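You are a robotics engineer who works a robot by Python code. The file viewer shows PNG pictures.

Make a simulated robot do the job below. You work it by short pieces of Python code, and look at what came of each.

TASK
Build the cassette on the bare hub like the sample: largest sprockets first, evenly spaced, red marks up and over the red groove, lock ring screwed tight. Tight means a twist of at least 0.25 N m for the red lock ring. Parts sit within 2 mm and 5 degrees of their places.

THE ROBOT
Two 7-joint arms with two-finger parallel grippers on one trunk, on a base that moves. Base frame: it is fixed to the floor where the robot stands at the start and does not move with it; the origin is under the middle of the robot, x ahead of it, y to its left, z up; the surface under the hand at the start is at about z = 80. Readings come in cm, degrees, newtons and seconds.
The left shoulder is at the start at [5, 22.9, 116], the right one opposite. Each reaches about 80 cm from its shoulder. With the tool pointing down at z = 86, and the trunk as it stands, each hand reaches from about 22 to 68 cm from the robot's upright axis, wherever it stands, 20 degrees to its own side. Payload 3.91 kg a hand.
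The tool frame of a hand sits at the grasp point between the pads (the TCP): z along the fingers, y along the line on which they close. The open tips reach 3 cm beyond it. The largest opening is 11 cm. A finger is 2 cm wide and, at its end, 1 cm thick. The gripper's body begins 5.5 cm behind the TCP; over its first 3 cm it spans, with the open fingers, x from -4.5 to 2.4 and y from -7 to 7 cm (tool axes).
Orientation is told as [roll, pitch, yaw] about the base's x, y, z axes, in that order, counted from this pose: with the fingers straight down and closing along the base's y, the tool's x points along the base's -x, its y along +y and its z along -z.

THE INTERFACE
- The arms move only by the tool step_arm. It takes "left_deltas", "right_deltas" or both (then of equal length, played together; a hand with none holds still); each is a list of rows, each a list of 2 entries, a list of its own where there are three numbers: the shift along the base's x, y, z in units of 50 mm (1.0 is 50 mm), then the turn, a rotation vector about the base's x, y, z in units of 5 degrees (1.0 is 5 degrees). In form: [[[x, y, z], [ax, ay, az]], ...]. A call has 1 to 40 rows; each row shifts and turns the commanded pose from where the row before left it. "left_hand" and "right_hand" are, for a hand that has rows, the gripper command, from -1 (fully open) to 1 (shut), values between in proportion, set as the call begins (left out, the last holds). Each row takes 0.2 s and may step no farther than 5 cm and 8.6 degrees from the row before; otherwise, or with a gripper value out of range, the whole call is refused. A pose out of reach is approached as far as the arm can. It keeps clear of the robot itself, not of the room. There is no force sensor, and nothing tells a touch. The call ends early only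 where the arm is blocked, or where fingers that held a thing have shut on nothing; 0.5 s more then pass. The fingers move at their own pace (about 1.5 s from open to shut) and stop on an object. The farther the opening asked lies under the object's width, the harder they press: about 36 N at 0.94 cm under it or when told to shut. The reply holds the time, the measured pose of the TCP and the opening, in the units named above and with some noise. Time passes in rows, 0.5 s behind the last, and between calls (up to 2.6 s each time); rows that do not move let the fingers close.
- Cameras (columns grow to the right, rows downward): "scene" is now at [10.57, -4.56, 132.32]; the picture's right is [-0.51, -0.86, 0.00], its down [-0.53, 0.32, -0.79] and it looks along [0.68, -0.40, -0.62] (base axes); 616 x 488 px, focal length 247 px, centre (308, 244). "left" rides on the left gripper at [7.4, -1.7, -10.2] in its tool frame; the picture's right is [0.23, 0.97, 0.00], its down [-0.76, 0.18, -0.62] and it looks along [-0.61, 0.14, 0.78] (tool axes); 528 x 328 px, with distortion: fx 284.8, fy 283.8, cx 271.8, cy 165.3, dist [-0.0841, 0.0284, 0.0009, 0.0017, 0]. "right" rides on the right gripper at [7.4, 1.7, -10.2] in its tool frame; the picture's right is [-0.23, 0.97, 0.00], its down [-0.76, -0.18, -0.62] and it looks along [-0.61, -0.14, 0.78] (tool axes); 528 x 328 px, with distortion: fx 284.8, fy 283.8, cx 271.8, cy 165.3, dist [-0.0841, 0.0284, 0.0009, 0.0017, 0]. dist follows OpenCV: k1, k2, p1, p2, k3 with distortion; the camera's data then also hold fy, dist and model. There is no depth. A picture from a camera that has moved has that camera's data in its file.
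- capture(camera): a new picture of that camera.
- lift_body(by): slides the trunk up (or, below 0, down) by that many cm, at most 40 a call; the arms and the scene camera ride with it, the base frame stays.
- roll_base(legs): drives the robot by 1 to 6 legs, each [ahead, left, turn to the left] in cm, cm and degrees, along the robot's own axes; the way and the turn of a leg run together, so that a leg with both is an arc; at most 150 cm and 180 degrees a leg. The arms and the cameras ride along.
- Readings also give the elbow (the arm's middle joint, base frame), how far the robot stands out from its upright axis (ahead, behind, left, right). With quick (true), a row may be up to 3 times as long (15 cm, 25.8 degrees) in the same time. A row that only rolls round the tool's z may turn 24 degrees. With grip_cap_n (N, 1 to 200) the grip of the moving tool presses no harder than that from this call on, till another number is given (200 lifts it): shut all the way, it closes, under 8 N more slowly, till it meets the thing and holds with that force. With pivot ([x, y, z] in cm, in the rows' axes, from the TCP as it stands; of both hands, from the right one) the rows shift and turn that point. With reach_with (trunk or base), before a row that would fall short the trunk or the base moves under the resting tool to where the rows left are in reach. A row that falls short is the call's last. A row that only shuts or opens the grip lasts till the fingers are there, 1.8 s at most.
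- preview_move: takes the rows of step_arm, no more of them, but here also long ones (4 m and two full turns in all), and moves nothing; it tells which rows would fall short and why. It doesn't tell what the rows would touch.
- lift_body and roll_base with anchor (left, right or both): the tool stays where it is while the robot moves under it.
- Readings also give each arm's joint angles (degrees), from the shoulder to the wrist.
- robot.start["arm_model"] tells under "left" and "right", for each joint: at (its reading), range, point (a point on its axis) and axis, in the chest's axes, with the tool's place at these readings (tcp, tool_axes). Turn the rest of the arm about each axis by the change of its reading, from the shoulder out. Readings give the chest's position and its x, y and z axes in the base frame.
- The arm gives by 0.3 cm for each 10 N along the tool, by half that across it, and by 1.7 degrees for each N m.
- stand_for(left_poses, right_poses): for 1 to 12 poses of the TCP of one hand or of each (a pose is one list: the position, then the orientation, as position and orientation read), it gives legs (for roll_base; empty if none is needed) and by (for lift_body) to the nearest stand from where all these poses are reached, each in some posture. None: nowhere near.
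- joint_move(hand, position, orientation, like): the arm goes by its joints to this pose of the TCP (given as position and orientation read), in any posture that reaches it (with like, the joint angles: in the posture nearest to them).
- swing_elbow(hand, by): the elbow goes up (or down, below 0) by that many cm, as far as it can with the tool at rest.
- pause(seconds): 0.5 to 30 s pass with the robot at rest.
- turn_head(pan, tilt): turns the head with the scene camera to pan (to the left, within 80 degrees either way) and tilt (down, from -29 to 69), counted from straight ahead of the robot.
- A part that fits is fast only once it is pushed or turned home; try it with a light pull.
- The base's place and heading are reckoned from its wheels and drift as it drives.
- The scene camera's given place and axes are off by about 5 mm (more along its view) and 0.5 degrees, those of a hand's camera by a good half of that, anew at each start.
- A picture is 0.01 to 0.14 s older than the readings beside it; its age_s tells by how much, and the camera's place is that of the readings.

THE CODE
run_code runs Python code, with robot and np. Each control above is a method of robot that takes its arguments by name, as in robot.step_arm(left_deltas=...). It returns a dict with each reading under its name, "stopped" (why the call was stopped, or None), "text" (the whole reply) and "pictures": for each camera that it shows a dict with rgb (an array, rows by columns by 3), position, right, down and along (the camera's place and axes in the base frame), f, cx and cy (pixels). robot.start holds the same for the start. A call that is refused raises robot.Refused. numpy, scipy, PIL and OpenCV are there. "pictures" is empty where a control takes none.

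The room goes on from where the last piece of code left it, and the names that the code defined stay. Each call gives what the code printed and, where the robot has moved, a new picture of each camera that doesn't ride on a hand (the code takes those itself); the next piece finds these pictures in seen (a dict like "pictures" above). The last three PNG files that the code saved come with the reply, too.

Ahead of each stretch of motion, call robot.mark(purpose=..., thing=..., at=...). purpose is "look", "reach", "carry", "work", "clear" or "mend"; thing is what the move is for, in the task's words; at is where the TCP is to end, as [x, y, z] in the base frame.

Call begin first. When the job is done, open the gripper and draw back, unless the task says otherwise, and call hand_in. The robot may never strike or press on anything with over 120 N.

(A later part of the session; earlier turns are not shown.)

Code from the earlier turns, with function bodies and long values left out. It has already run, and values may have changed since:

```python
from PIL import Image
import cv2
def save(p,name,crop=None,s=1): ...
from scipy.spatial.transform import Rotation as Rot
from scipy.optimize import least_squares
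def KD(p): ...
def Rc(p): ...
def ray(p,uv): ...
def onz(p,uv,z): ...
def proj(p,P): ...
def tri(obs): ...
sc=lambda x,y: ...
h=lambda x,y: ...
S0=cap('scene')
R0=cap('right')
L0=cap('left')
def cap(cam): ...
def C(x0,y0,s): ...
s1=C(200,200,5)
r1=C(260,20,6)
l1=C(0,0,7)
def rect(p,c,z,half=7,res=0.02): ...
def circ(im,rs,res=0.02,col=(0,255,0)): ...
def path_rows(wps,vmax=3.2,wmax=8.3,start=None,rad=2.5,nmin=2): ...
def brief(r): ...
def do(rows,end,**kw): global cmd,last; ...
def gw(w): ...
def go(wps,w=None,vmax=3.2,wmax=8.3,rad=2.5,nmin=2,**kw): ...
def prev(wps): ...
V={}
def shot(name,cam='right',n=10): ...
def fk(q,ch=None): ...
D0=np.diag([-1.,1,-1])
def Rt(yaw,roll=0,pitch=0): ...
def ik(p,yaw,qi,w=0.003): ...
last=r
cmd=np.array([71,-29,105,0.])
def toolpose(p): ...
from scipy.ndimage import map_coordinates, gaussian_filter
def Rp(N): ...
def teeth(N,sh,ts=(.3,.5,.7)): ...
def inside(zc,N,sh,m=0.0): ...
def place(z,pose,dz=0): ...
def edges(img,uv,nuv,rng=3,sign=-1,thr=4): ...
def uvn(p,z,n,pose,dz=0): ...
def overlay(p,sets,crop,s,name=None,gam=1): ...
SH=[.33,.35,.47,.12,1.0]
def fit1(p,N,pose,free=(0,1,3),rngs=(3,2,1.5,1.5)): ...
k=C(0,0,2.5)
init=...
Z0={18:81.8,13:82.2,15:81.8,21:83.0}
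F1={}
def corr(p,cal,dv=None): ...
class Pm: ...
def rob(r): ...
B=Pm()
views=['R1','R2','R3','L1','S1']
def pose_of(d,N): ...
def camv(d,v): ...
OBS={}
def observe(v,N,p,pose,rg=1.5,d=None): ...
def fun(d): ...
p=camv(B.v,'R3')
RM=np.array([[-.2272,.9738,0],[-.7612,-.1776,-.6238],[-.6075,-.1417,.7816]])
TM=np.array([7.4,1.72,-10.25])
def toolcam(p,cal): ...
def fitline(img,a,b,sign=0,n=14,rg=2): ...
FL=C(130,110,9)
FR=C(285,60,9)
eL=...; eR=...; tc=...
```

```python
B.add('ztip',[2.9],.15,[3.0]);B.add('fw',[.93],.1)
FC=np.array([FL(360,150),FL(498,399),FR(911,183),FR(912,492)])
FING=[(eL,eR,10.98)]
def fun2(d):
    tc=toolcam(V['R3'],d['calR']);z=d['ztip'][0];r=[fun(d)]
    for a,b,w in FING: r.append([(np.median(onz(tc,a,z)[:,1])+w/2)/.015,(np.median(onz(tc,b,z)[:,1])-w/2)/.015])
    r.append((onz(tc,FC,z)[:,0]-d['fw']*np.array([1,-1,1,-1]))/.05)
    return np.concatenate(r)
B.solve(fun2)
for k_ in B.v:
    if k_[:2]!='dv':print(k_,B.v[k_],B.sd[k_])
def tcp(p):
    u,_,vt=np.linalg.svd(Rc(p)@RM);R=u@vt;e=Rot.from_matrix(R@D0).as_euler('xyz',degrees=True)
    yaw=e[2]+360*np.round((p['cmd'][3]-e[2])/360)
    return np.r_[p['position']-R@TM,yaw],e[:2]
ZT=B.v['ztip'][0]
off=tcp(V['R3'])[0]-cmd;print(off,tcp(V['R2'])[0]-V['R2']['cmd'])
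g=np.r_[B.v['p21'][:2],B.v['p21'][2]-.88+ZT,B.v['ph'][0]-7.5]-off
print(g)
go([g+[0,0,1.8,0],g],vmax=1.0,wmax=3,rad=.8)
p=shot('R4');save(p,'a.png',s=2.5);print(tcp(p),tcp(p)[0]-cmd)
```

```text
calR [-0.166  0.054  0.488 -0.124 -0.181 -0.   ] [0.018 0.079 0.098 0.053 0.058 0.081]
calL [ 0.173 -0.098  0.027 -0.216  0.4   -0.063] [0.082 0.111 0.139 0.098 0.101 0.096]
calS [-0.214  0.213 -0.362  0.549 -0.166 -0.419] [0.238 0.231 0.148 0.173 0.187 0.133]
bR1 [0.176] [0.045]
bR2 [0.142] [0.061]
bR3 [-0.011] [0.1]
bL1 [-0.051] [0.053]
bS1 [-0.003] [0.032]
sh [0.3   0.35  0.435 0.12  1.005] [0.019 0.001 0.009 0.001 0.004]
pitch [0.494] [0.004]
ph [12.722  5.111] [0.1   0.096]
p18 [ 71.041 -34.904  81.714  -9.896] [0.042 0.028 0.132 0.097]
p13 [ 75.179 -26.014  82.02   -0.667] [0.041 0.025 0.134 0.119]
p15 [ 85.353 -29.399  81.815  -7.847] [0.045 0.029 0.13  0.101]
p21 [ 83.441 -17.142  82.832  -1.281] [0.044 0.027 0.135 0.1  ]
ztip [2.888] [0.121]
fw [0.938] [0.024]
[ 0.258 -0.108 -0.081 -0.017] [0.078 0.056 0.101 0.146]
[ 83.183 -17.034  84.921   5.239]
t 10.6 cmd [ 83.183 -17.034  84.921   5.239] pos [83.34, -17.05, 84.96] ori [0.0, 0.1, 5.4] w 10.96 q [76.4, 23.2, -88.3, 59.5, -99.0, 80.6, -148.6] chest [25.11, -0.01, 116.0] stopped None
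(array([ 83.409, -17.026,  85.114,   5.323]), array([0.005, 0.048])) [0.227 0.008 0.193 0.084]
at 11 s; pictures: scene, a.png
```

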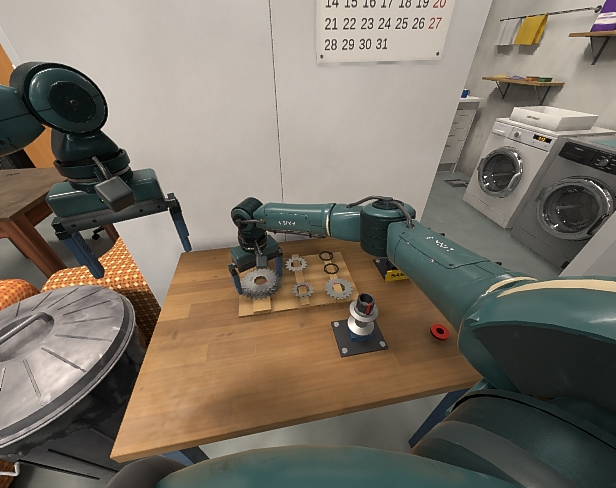

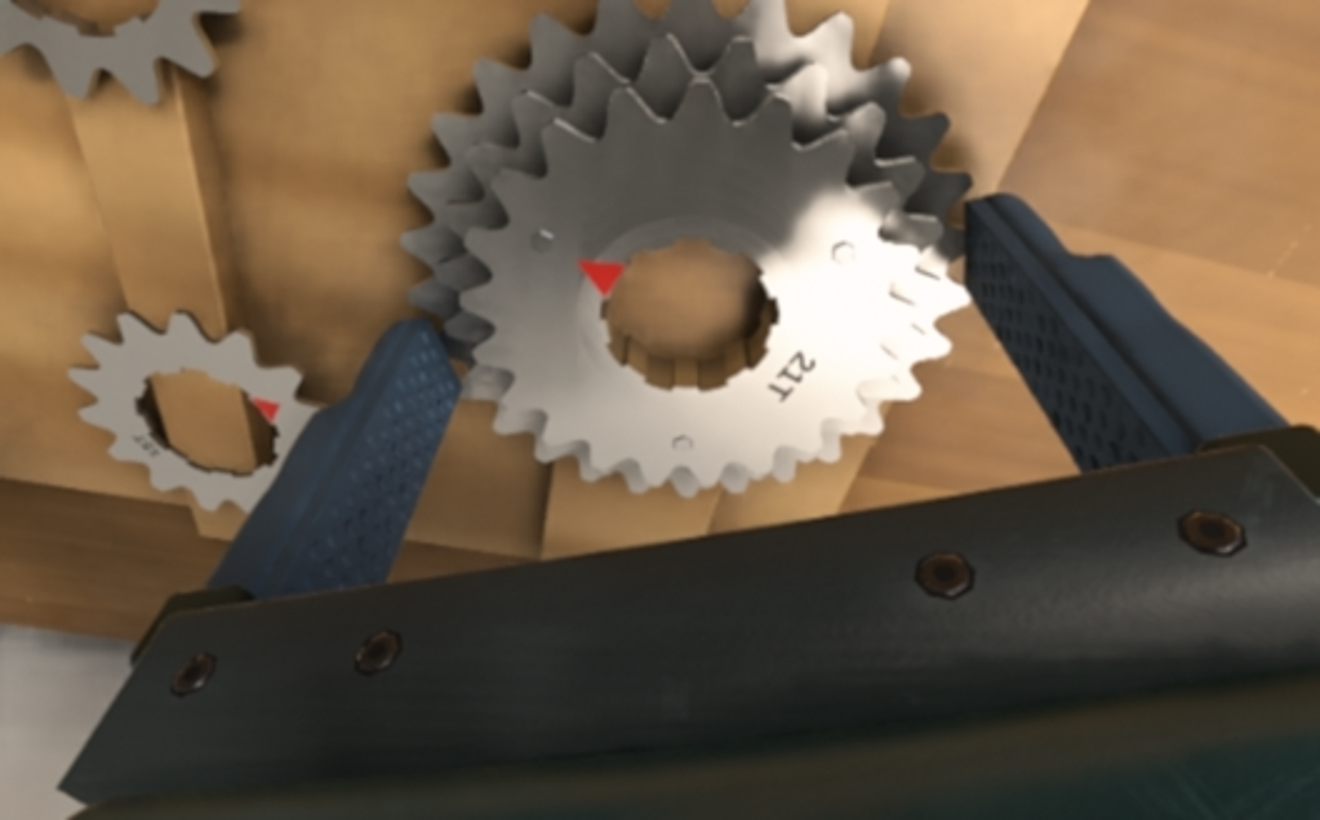

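```python
def addview(v,s=.05): B.add('dv'+v,np.zeros(6),[s]*3+[.04]*3);B.add('b'+v,[0.0],.15)
addview('R4',.08)
for v in('R2','R3'): B.sig['dv'+v][:3]=.06
for rg in(4,2,1.5):
    for N in(21,24,28,15,13): observe('R4',N,camv(B.v,'R4'),pose_of(B.v,N),rg,B.v)
    B.solve(fun2,['dvR4','bR4'])
print(B.v['dvR4'])
B.solve(fun2)
for k_ in B.v: print(k_,B.v[k_],B.sd[k_])
t=tcp(V['R4'])[0][:3]+B.v['dvR4'][:3];print('tcp',t,'tip below top',B.v['p21'][2]-(t[2]-B.v['ztip'][0]))
p=camv(B.v,'R4')
overlay(p,[proj(p,place(teeth(N,B.v['sh'],(0,.33,.66,1))[0],pose_of(B.v,N))) for N in(21,24,28)],(145,20,415,205),5,'a.png',.7);
```

```text
[-0.022 -0.091 -0.116  0.027  0.011  0.164]
calR [-0.188  0.053  0.487 -0.112 -0.105 -0.004] [0.018 0.078 0.098 0.042 0.063 0.082]
calL [ 0.145 -0.079  0.033 -0.209  0.392 -0.034] [0.076 0.113 0.137 0.097 0.102 0.096]
calS [-0.077  0.168 -0.246  0.52  -0.272 -0.358] [0.22  0.204 0.146 0.147 0.176 0.134]
dvR1 [-0.005  0.017  0.01   0.02  -0.005  0.001] [0.024 0.024 0.024 0.028 0.027 0.025]
bR1 [0.184] [0.033]
dvR2 [ 0.068 -0.07  -0.047 -0.026 -0.007 -0.025] [0.029 0.03  0.034 0.027 0.028 0.022]
bR2 [0.129] [0.043]
dvR3 [-0.018  0.011  0.036  0.002  0.006 -0.034] [0.039 0.039 0.039 0.026 0.028 0.022]
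bR3 [-0.008] [0.067]
dvL1 [-0.001  0.001 -0.001  0.003 -0.001  0.003] [0.025 0.025 0.025 0.03  0.03  0.03 ]
bL1 [-0.054] [0.038]
dvS1 [-0.     0.     0.    -0.001 -0.001  0.001] [0.025 0.025 0.025 0.03  0.03  0.03 ]
bS1 [-0.008] [0.027]
sh [0.293 0.35  0.431 0.12  1.005] [0.014 0.001 0.007 0.001 0.003]
pitch [0.498] [0.003]
ph [12.661  5.103] [0.101 0.1  ]
p18 [ 71.055 -34.891  81.732  -9.861] [0.045 0.032 0.136 0.105]
p13 [ 75.163 -26.012  82.089  -0.601] [0.045 0.033 0.135 0.121]
p15 [ 85.329 -29.382  81.867  -7.844] [0.055 0.04  0.135 0.103]
p21 [ 83.432 -17.149  82.874  -1.329] [0.055 0.041 0.137 0.101]
ztip [2.892] [0.121]
fw [0.938] [0.024]
dvR4 [-0.025 -0.081 -0.081  0.001  0.01   0.105] [0.041 0.042 0.043 0.031 0.034 0.024]
bR4 [-0.048] [0.075]
tcp [ 83.384 -17.107  85.033] tip below top 0.7329103623491164
at 11 s; pictures: a.png
```

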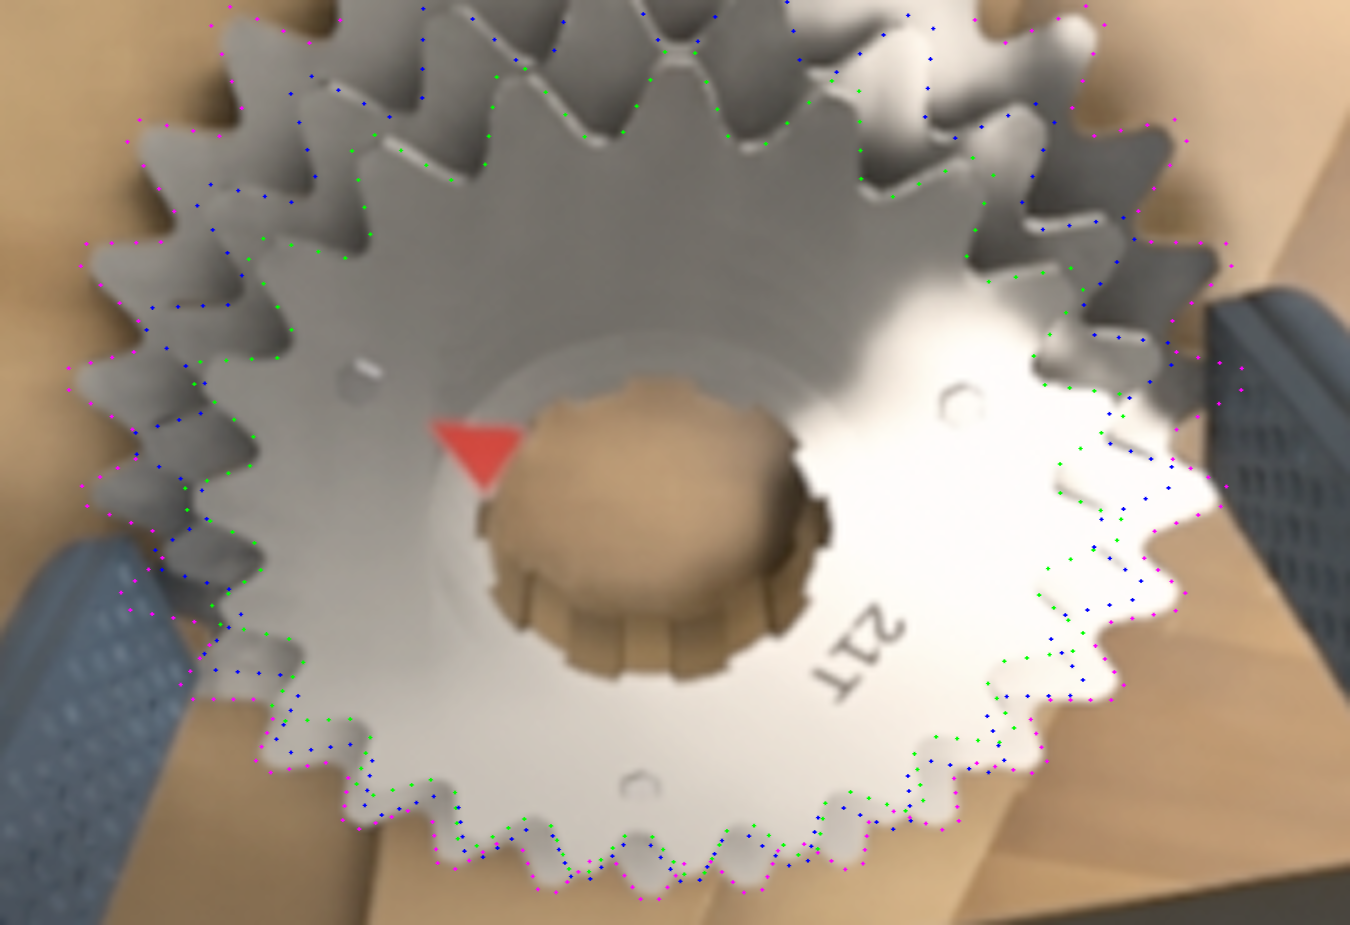

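```python
Z=[[0,0,0],[0,0,0]]
go([cmd+[0.03,-0.03,-.2,-.15]],nmin=1)
do([Z],cmd,right_hand=gw(9.0))
p=shot('R5');save(p,'a.png',s=2.5);print(tcp(p),tcp(p)[0]-cmd)
```

```text
t 11.1 cmd [ 83.213 -17.064  84.721   5.089] pos [83.35, -17.04, 84.96] ori [0.0, -0.1, 4.9] w 10.97 q [76.4, 23.2, -88.2, 59.5, -99.0, 80.6, -148.2] chest [25.1, -0.0, 116.0] stopped None
t 11.6 cmd [ 83.213 -17.064  84.721   5.089] pos [83.32, -17.02, 84.97] ori [0.0, -0.2, 4.9] w 9.75 q [76.4, 23.3, -88.3, 59.8, -99.1, 80.5, -148.0] chest [25.11, -0.0, 115.99] stopped None
(array([ 83.373, -16.946,  84.893,   4.987]), array([ 0.011, -0.176])) [ 0.16   0.118  0.172 -0.102]
at 12 s; pictures: scene, a.png
```

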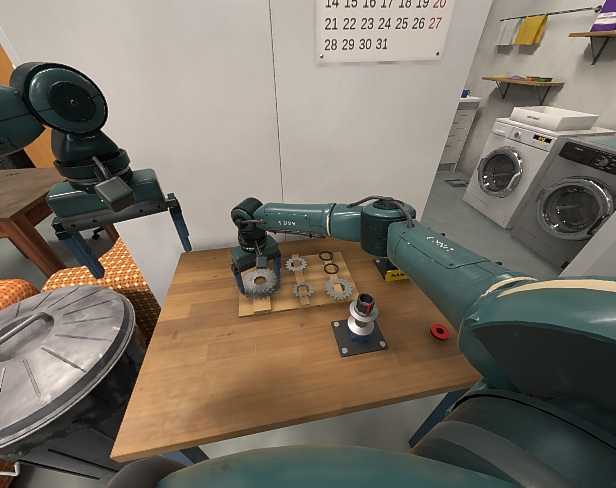

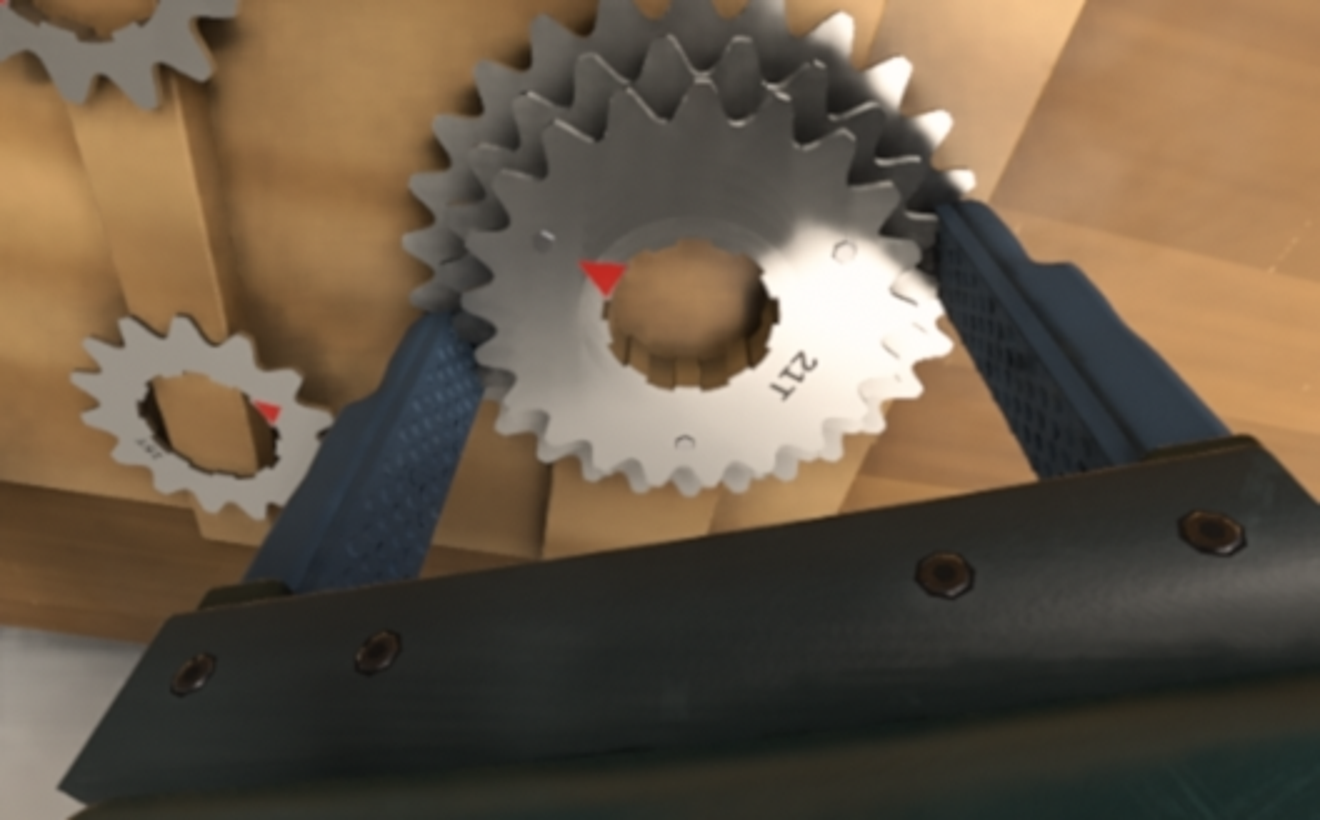

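```python
robot.mark(purpose="carry",thing="largest sprockets (riveted cluster) onto the hub",at=[57,-31,93.5])
go([cmd+[0,0,4,0]],w=8.6,vmax=1.5)
p=shot('R6');save(p,'a.png',s=2.5);print(tcp(p),tcp(p)[0]-cmd)
SH=B.v['sh'];PIT=.5
def fitcl(p,pose,rngs=(4,2,1.5),Ns=(21,24,28),free=range(6)):
    # pose: x,y,z(top face),mark angle,tiltx,tilty
    pose=np.array(pose,float);free=list(free);img=p['f32'][...,2]
    for rg in rngs:
        ob=[]
        for i,N in enumerate(Ns):
            z,n=teeth(N,SH);e_=np.exp(1j*np.pi/N);z=z*e_;n=n*e_
            uv,m=uvn(p,z,n,pose,-i*PIT);e,ok,b=edges(img,uv,m,rg,0)
            for j in range(i):
                for dz in(0,-.2):
                    X=onz(p,uv,pose[2]-j*PIT+dz);ok&=~inside(((X[:,:2]-pose[:2])@[1,1j])*np.exp(-1j*(np.radians(pose[3])+np.pi/Ns[j])),Ns[j],SH,.15)
            ob.append((z[ok],-i*PIT,e[ok],m[ok]))
        def f(x):
            q=pose.copy();q[free]=x[:-1]
            return np.concatenate([((proj(p,place(z,q,dz))-e)*m).sum(1)+x[-1] for z,dz,e,m in ob]+[[x[-1]*3]*10])
        s=least_squares(f,np.r_[pose[free],0],loss='cauchy',f_scale=.3);pose[free]=s.x[:-1]
    return pose,np.median(abs(s.fun)).round(2),len(s.fun)
def local(p):
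    # camera in a frame at the TCP, as the base frame would be at yaw 0
    q=toolcam(p,B.v['calR'])
    for k_ in('position','right','down','along'): q[k_]=D0@q[k_]
    return q
for v in('R4','R5','R6'): print(v,fitcl(local(V[v]),[0,0,-2.16,-135,0,0]))
```

```text
t 12.9 cmd [ 83.213 -17.064  88.721   5.089] pos [83.33, -17.08, 88.69] ori [0.0, -0.2, 4.9] w 9.74 q [79.6, 24.8, -87.3, 63.0, -97.8, 84.1, -146.6] chest [25.18, -0.01, 115.99] stopped None
(array([ 83.287, -17.092,  88.569,   4.927]), array([ 0.021, -0.149])) [ 0.074 -0.028 -0.152 -0.162]
R4 (array([   0.053,   -0.064,   -2.174, -135.322,   -0.014,   -0.075]), np.float64(0.15), 319)
R5 (array([   0.058,   -0.035,   -2.168, -135.047,    0.006,    0.167]), np.float64(0.13), 302)
R6 (array([   0.064,   -0.037,   -2.174, -135.031,    0.026,    0.185]), np.float64(0.13), 294)
at 13 s; pictures: scene, a.png
```

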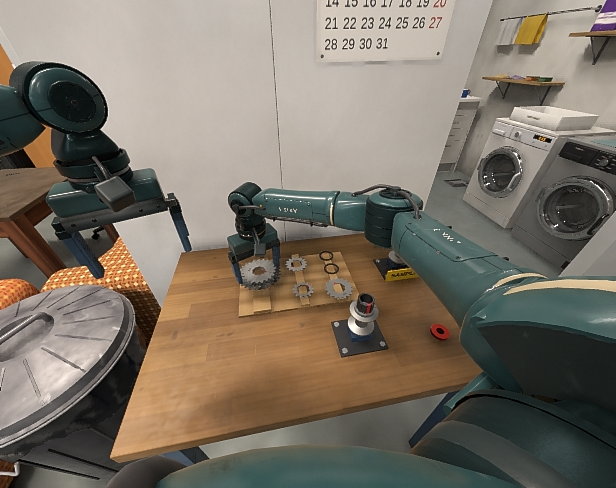

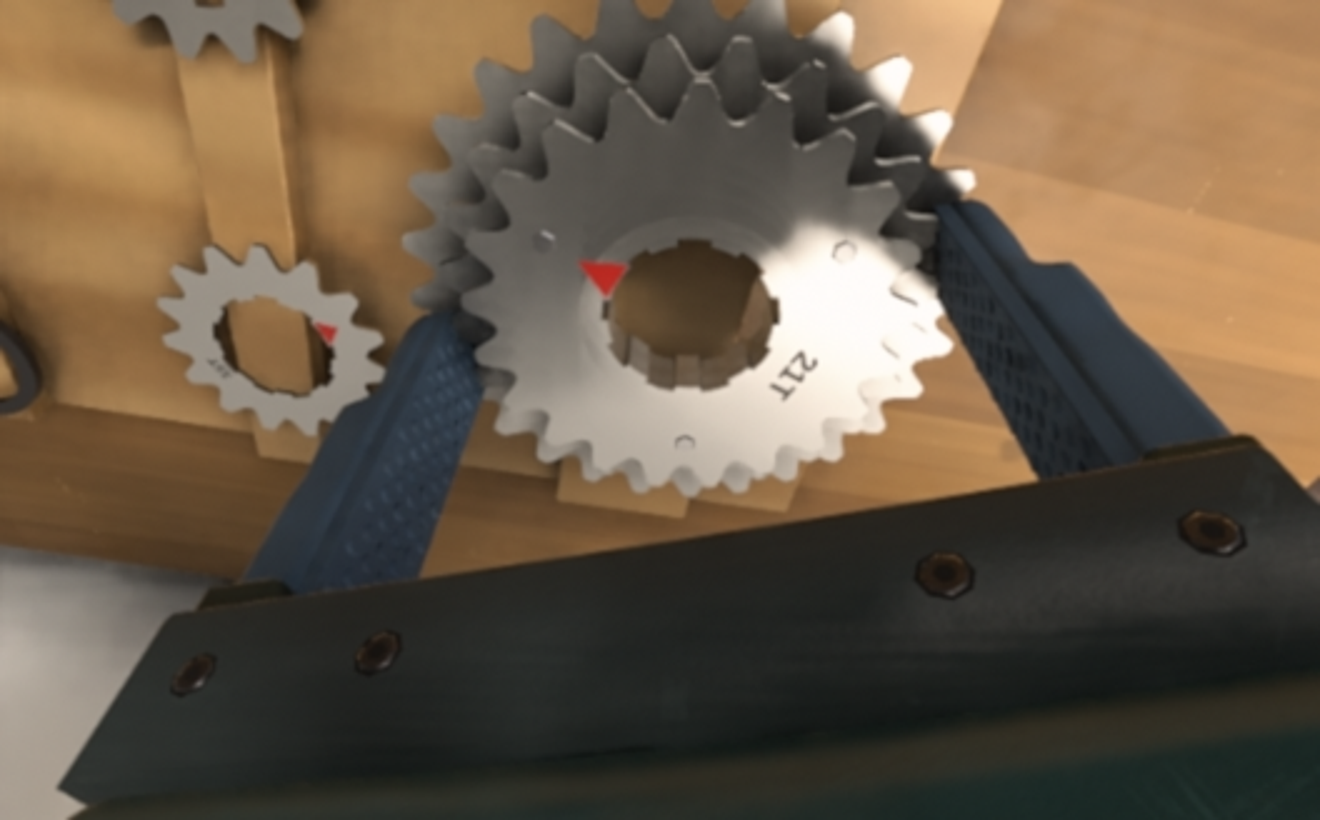

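```python
HELD=fitcl(local(V['R6']),[0,0,-2.16,-135,0,0])[0]
R0c=corr(R0,B.v['calR']);S0c=corr(S0,B.v['calS']);S1c=corr(V['S1'],B.v['calS'])
r0=C(180,60,5)
print(tri([(R0c,r0(866,463)),(S1c,s1(831,490)),(S0c,sc(632,338))]))
print(tri([(R0c,r0(304,149)),(S1c,s1(1200,654)),(S0c,sc(1012,524))]))
H=tri([(R0c,r0(866,463)),(S1c,s1(831,490)),(S0c,sc(632,338))])[0]
for pc,uv in((R0c,r0(882,431)),(S1c,s1(844,520))):
    g=onz(pc,uv,H[2])-H;print(g,np.degrees(np.arctan2(g[1],g[0])))
def virt(t):
    q=local(V['R6']);R=Rot.from_euler('z',t[3],degrees=True).as_matrix()
    for k_ in('position','right','down','along'): q[k_]=R@q[k_]
    q['position']=q['position']+np.array(t[:3]);return q
ring=lambda r_,n=60:r_*np.exp(2j*np.pi*np.arange(n)/n)
def hubpts(H): return np.vstack([place(ring(1.7),[*H[:3],0]),place(ring(1.7),[*H[:3],0],-3),place(ring(3),[*H[:3],0],-4)])
overlay(V['R6'],[proj(virt(t),hubpts(H)) for t in([66,-26.5,100,-60],[65,-26.5,99,-65],[56.5,-28,101,-70])],(0,0,528,328),2,'a.png')
save(np.hstack([cv2.resize(V['S1']['rgb'][285:345,340:390],None,fx=14,fy=14,interpolation=cv2.INTER_CUBIC),cv2.resize(R0['rgb'][107:167,323:373],None,fx=14,fy=14,interpolation=cv2.INTER_CUBIC)]),'b.png')
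```

```text
(array([ 57.923, -31.272,  92.882]), [array([0. , 1.3]), array([0.5, 0.7]), array([-0.1,  0.2])])
(array([ 48.543, -47.857,  81.102]), [array([0. , 0.7]), array([0.6, 0.2]), array([-0.2,  0.3])])
[-1.377  0.566  0.   ] 157.65646806405198
[-1.237  0.523  0.   ] 157.09860348163812
at 13 s; pictures: a.png, b.png
```

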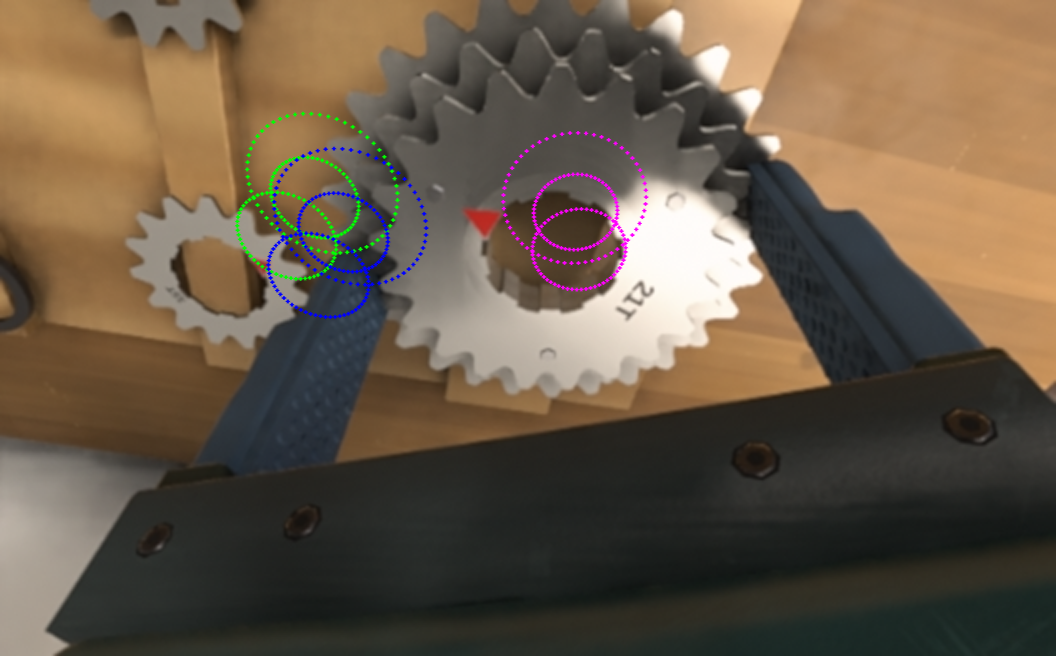

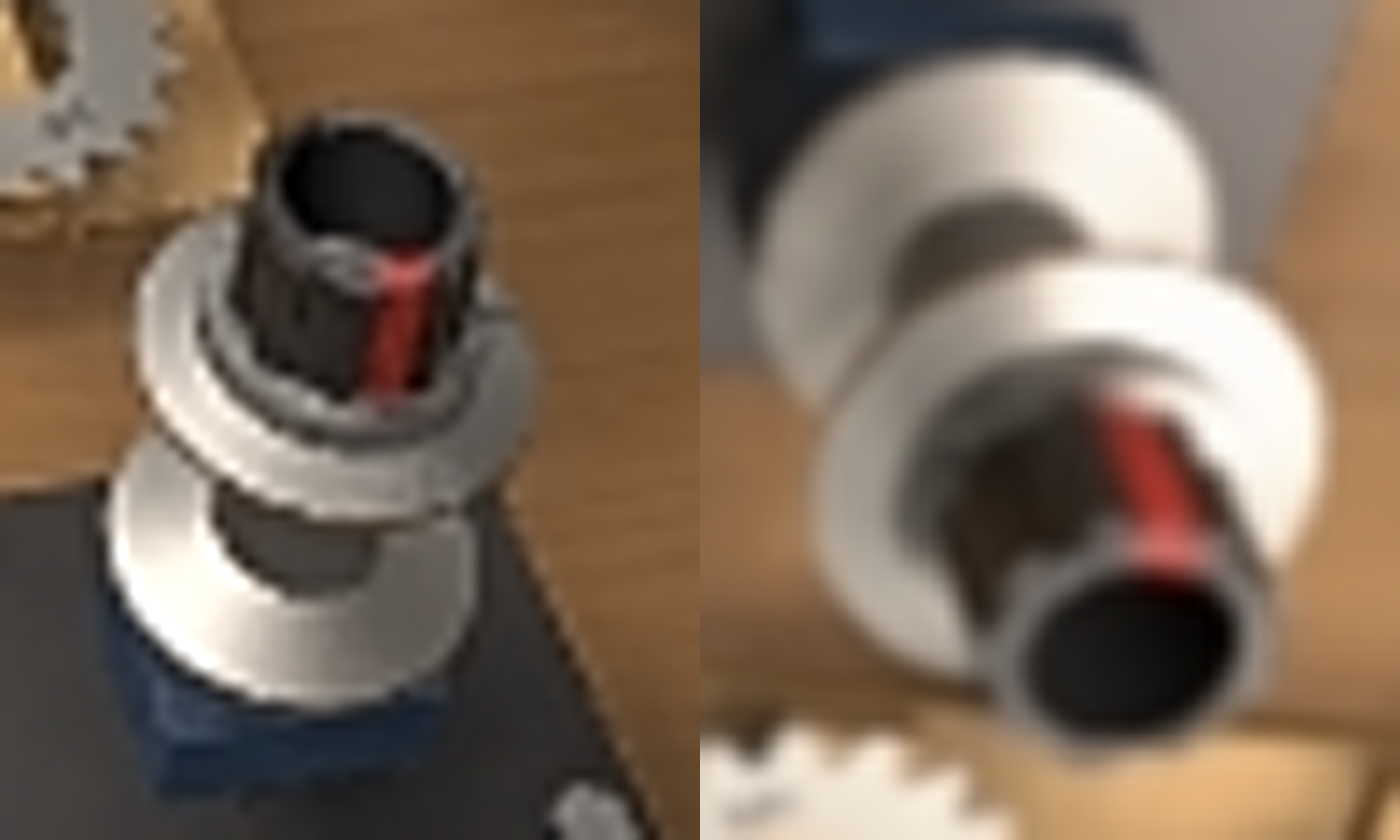

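```python
go([[76,-21.3,97,-27],[67.5,-26.3,100,-60]],vmax=2.8,rad=5)
p=shot('R7');save(p,'a.png',s=2.5);print(tcp(p),tcp(p)[0]-cmd);print(fitcl(local(p),HELD))
overlay(p,[proj(corr(p,B.v['calR']),hubpts(H))],(80,30,200,150),9,'b.png',.7);
```

```text
t 15.6 cmd [ 67.5 -26.3 100.  -60. ] pos [67.41, -26.25, 99.89] ori [0.0, -0.1, -60.1] w 9.74 q [85.8, 59.4, -79.3, 111.7, -89.5, 97.3, -67.9] chest [25.17, -0.03, 115.99] stopped None
(array([ 67.405, -26.392, 100.021, -60.151]), array([0.225, 0.014])) [-0.095 -0.092  0.021 -0.151]
(array([   0.073,   -0.037,   -2.194, -135.024,    0.005,    0.147]), np.float64(0.14), 284)
at 16 s; pictures: scene, a.png, b.png
```

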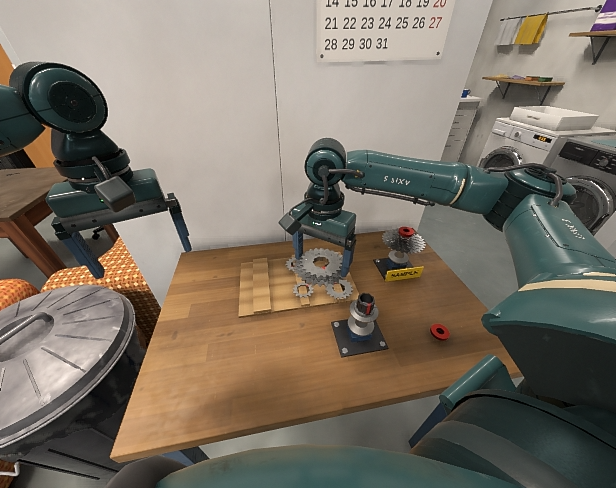

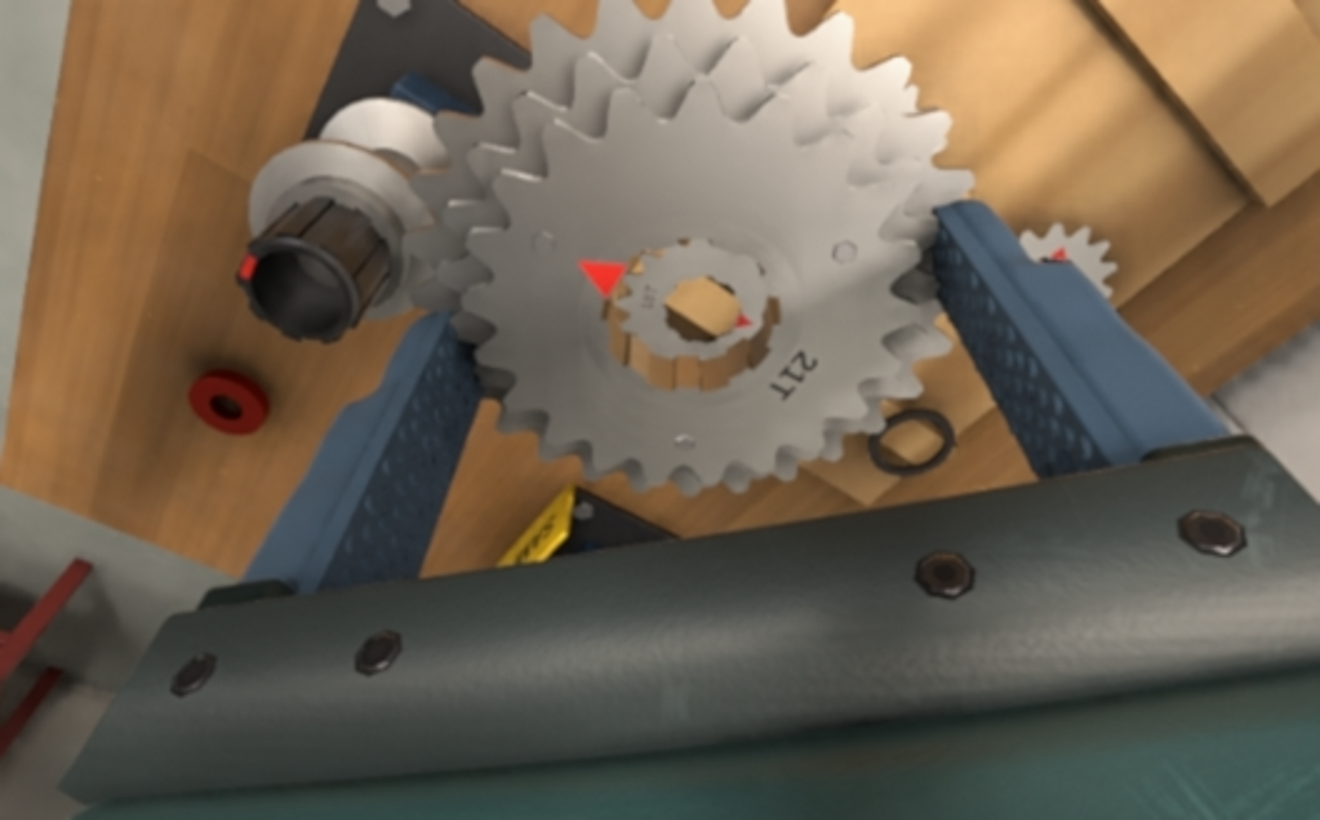

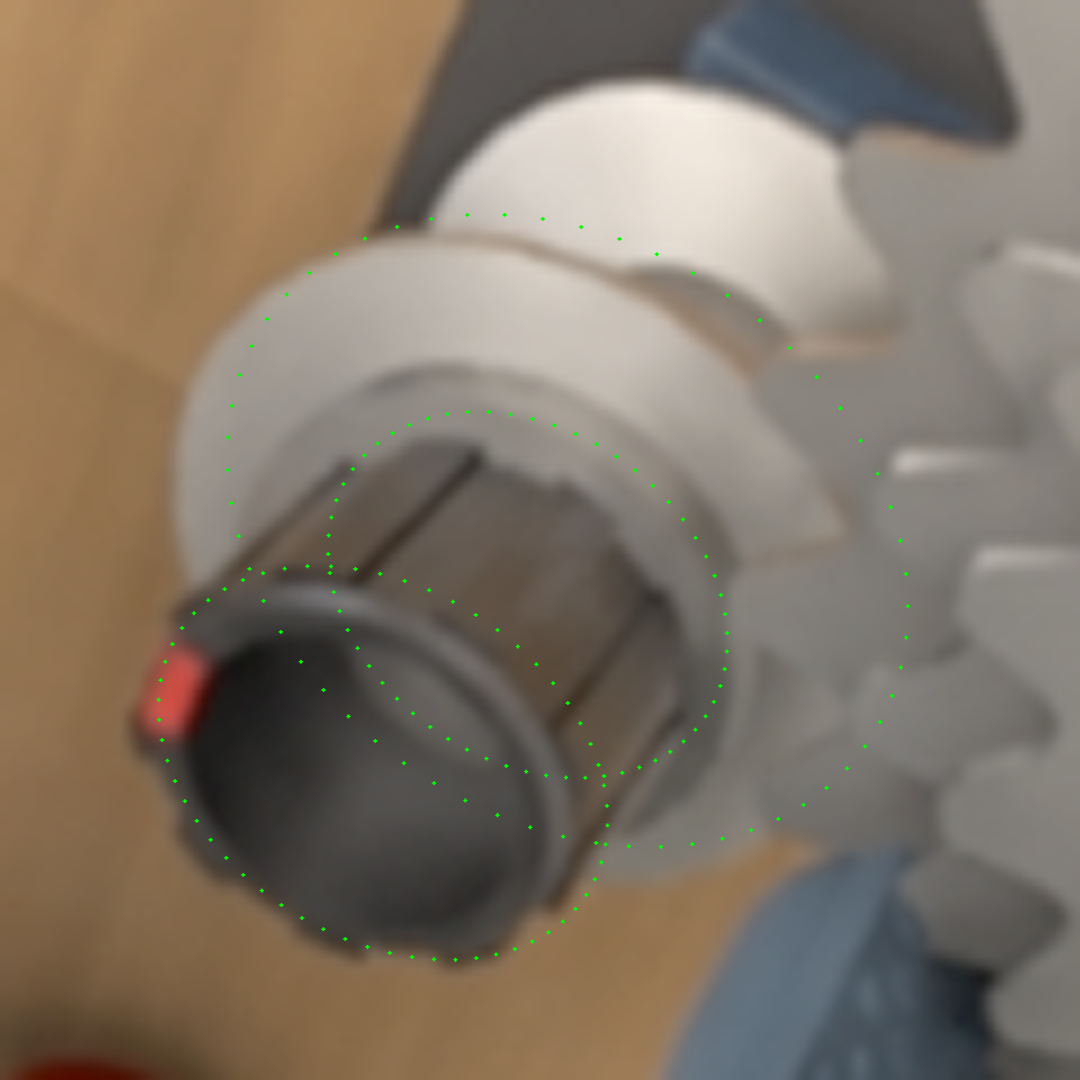

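```python
def lum(p): return p['f32'].mean(2) if 'f32' in p else p['rgb'].mean(2)
def fitcirc(p,c,r_,sign,ang=None,rngs=(3,2,1.5),img=None,thr=2,fixr=False):
    img=lum(p) if img is None else img;c=np.array(c[:3],float)
    n=np.exp(1j*np.radians(np.arange(0,360,5) if ang is None else np.array(ang)))
    for rg in rngs:
        uv,m=uvn(p,r_*n,n,[*c,0]);e,ok,b=edges(img,uv,m,rg,sign,thr)
        s=least_squares(lambda x:((proj(p,place((r_ if fixr else x[2])*n,[x[0],x[1],c[2],0]))-e)*m).sum(1)[ok],[c[0],c[1],r_],loss='cauchy',f_scale=.25)
        c[:2]=s.x[:2];r_=r_ if fixr else s.x[2]
    return c,r_,np.median(abs(s.fun)).round(2),e[ok]
p7=corr(V['R7'],B.v['calR']);b7=C(80,30,9)
c=onz(p7,[b7(190,740),b7(535,815),b7(300,628),b7(420,930)],92.9).mean(0)
f7=fitcirc(p7,c,1.35,1);print(f7[:3])
f0=fitcirc(R0c,onz(R0c,r0(866,463),92.9),1.35,1,rngs=(1.5,1.5));print(f0[:3])
fs=fitcirc(S1c,onz(S1c,s1(831,490),92.9),1.35,1,rngs=(1.5,1.5));print(fs[:3])
H,e=tri([(p7,proj(p7,f7[0])[0]),(R0c,proj(R0c,f0[0])[0]),(S1c,proj(S1c,fs[0])[0])]);print(H,e)
H=onz(p7,proj(p7,f7[0])[0],H[2]);print(H)
def redc(p,uv,rad=8):
    a=p['f32'];w=np.clip(a[...,0]-1.0*a[...,1]-1.2*np.clip(a[...,1]-a[...,2],0,None)-15,0,None)
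    yy,xx=np.mgrid[:a.shape[0],:a.shape[1]];w=w*((xx-uv[0])**2+(yy-uv[1])**2<rad**2)
    return np.array([(w*xx).sum(),(w*yy).sum()])/w.sum()
g=onz(p7,redc(p7,b7(176,690)),H[2])-H;print(g,np.degrees(np.arctan2(g[1],g[0])))
im=rect(p7,H,H[2],2.5,.007);im=(255*(im/255)**.6).astype(np.uint8)
lc=local(V['R6']);im2=rect(lc,HELD,HELD[2],2.5,.007)
save(np.hstack([circ(im,[f7[1],1.6,1.75],.007),circ(im2,[1.65,1.8],.007)]),'a.png')
```

```text
(array([ 57.801, -31.462,  92.9  ]), np.float64(1.388574354581304), np.float64(0.15))
(array([ 57.936, -31.18 ,  92.9  ]), np.float64(1.198653019343847), np.float64(0.05))
(array([ 57.944, -31.19 ,  92.9  ]), np.float64(1.2518631470536492), np.float64(0.08))
[ 57.877 -31.218  93.033] [array([ 0.2, -1.8]), array([-0.1,  0.2]), array([ 0.4, -0.3])]
[ 57.858 -31.369  93.033]
[-1.427  0.47   0.   ] 161.76668615248718
at 16 s; pictures: a.png
```

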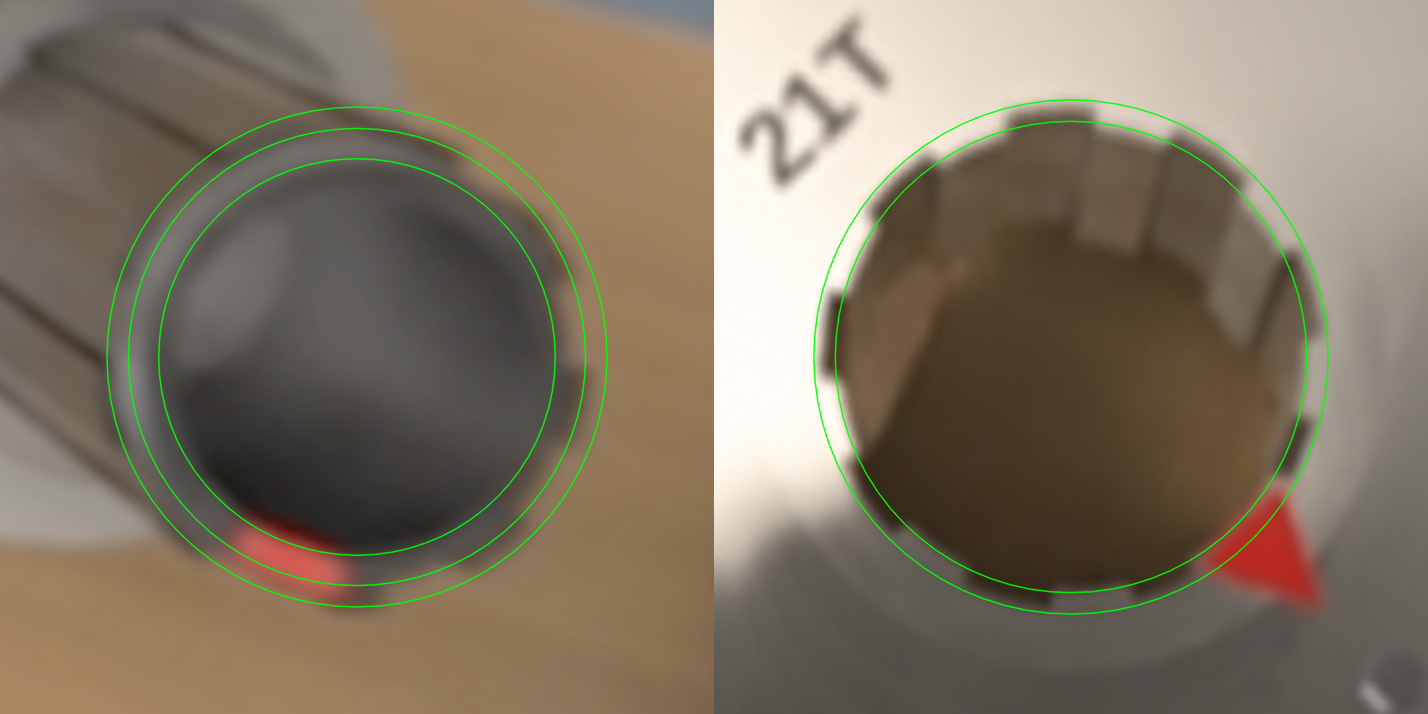

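```python
def Rz(a): return Rot.from_euler('z',a,degrees=True).as_matrix()
def sight(H,yaw,held,dzmid,drop):
    o=local(V['R6'])['position'];m=np.array(held[:3])+[0,0,dzmid];d=m-o
    q=m+d/abs(d[2])*drop
    return np.r_[H-Rz(yaw)@q,yaw]
t=sight(H,160.3-HELD[3]-360,HELD,-.6,4.2);print(t)
go([t+[.08,.05,0,.1]],vmax=2.5)
p=shot('R8');print(tcp(p),tcp(p)[0]-cmd);print(fitcl(local(p),HELD))
p8=corr(p,B.v['calR'])
overlay(p,[proj(p8,place(ring(1.39),[*H,0]))],(220,80,330,170),11,'b.png',.7);
s=shot('S8','scene');save(s,'a.png',(310,230,420,350),9)
```

```text
[ 57.295 -28.936 100.006 -64.669]
t 17.5 cmd [ 57.375 -28.886 100.006 -64.569] pos [57.31, -29.19, 100.1] ori [-0.1, 0.2, -64.5] w 9.74 q [84.0, 76.9, -76.4, 132.5, -85.5, 96.6, -59.9] chest [25.17, -0.02, 115.99] stopped None
(array([ 57.474, -29.114, 100.229, -64.389]), array([-0.141,  0.271])) [ 0.099 -0.228  0.223  0.181]
(array([   0.058,   -0.031,   -2.174, -135.091,   -0.114,    0.229]), np.float64(0.14), 277)
at 17 s; pictures: scene, b.png, a.png
```

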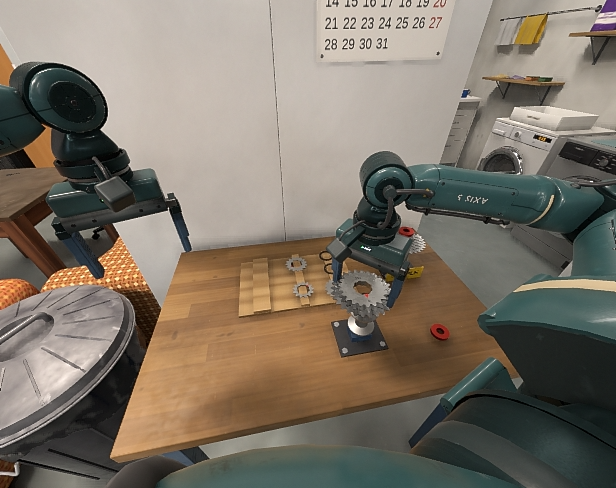

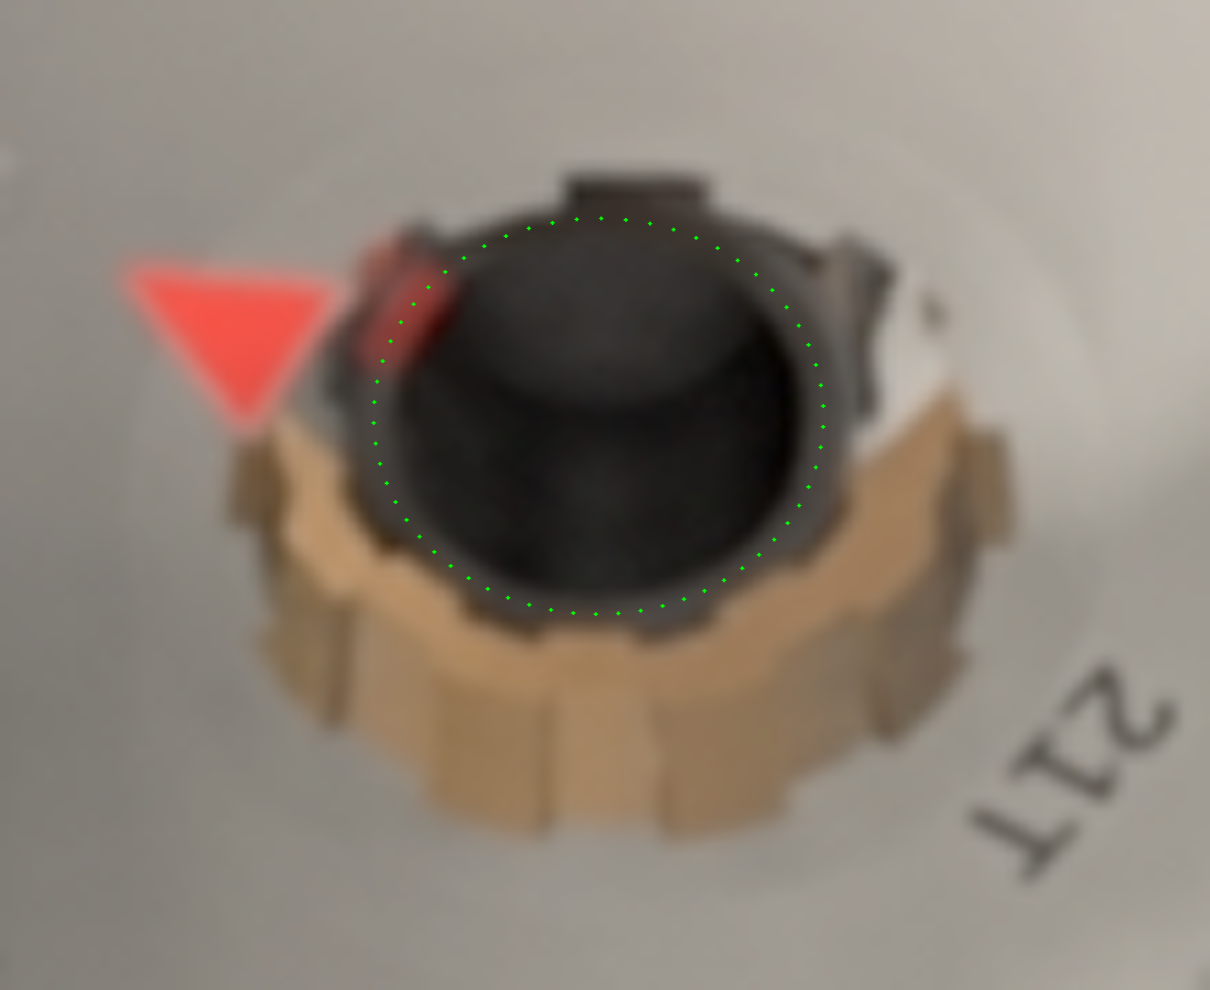

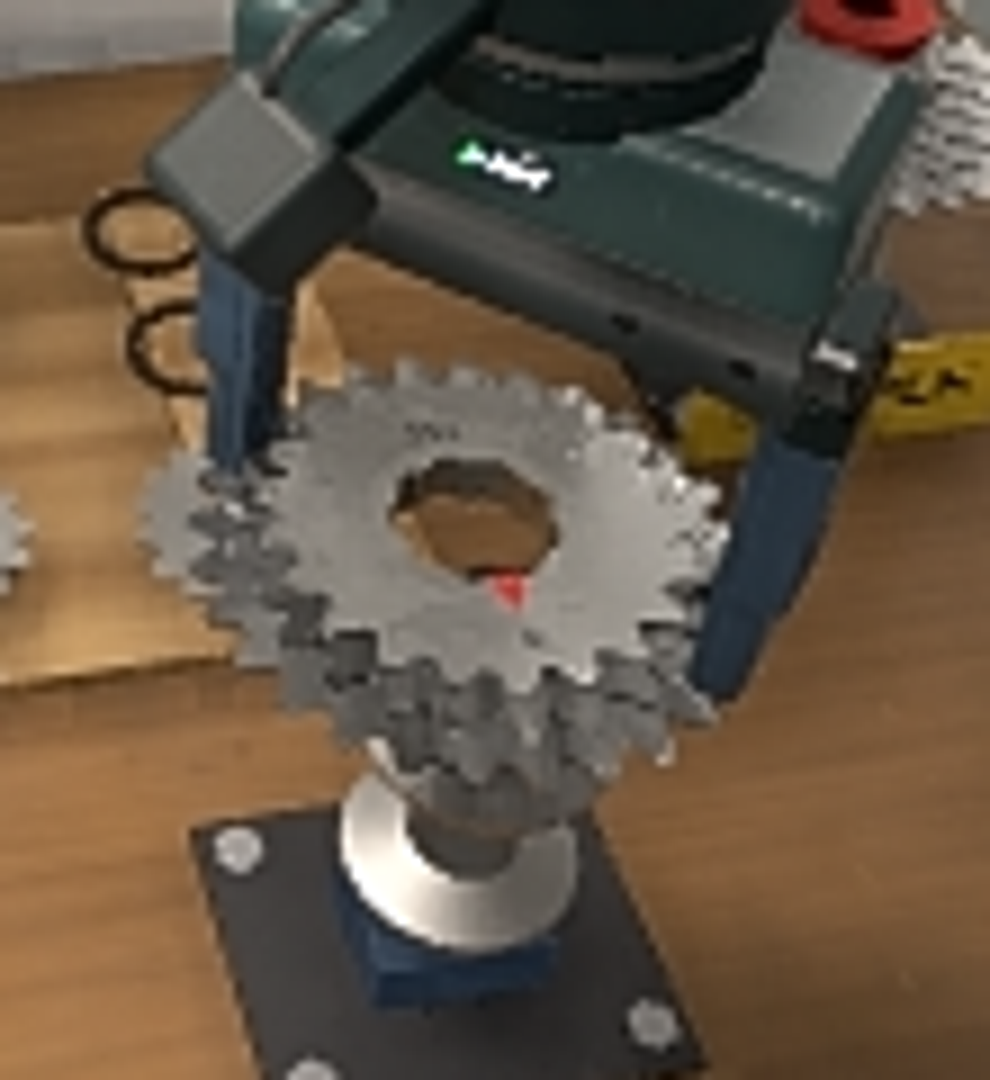

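```python
def polar(p,c,a0,r0_=1.0,r1_=2.1,gam=.6,W=1440,Hh=220):
    an=np.radians(a0+np.arange(W)*360/W-180);rr=np.linspace(r1_,r0_,Hh)
    z=(rr[:,None]*np.exp(1j*an)[None,:]).ravel();uv=proj(p,place(z,[*c[:3],0])).reshape(Hh,W,2).astype(np.float32)
    im=cv2.remap(p['rgb'],uv[...,0],uv[...,1],cv2.INTER_CUBIC);im=(255*(im/255)**gam).astype(np.uint8)
    for k_ in range(-4,5): x=int((180+40*k_)*W/360);im[:25,x]=(0,255,0);im[-25:,x]=(0,255,0)
    for r_ in(1.25,1.5,1.75,2.0):
        y=int((r1_-r_)/(r1_-r0_)*(Hh-1))
        if 0<=y<Hh: im[y,::6]=(0,255,255)
    return im
f8=fitcirc(p8,H,1.25,1,ang=np.arange(175,400,4),rngs=(2,1.5));print(f8[:3])
f7=fitcirc(p7,H,f8[1],1,ang=np.r_[100:140:4,180:300:4],rngs=(2,1.5),fixr=True);print(f7[:3])
H,e=tri([(p7,proj(p7,f7[0])[0]),(p8,proj(p8,f8[0])[0])]);print(H,e)
save(np.vstack([polar(local(V['R6']),HELD,HELD[3]),polar(local(V['R8']),HELD,HELD[3]),polar(p8,f8[0],160),polar(p7,f7[0],160)]),'a.png')
```

```text
(array([ 57.865, -31.378,  93.033]), np.float64(1.2738962302130235), np.float64(0.04))
(array([ 57.741, -31.367,  93.033]), np.float64(1.2738962302130235), np.float64(0.07))
[ 57.833 -31.242  93.243] [array([0. , 0.3]), array([-0. , -0.3])]
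at 17 s; pictures: a.png
```

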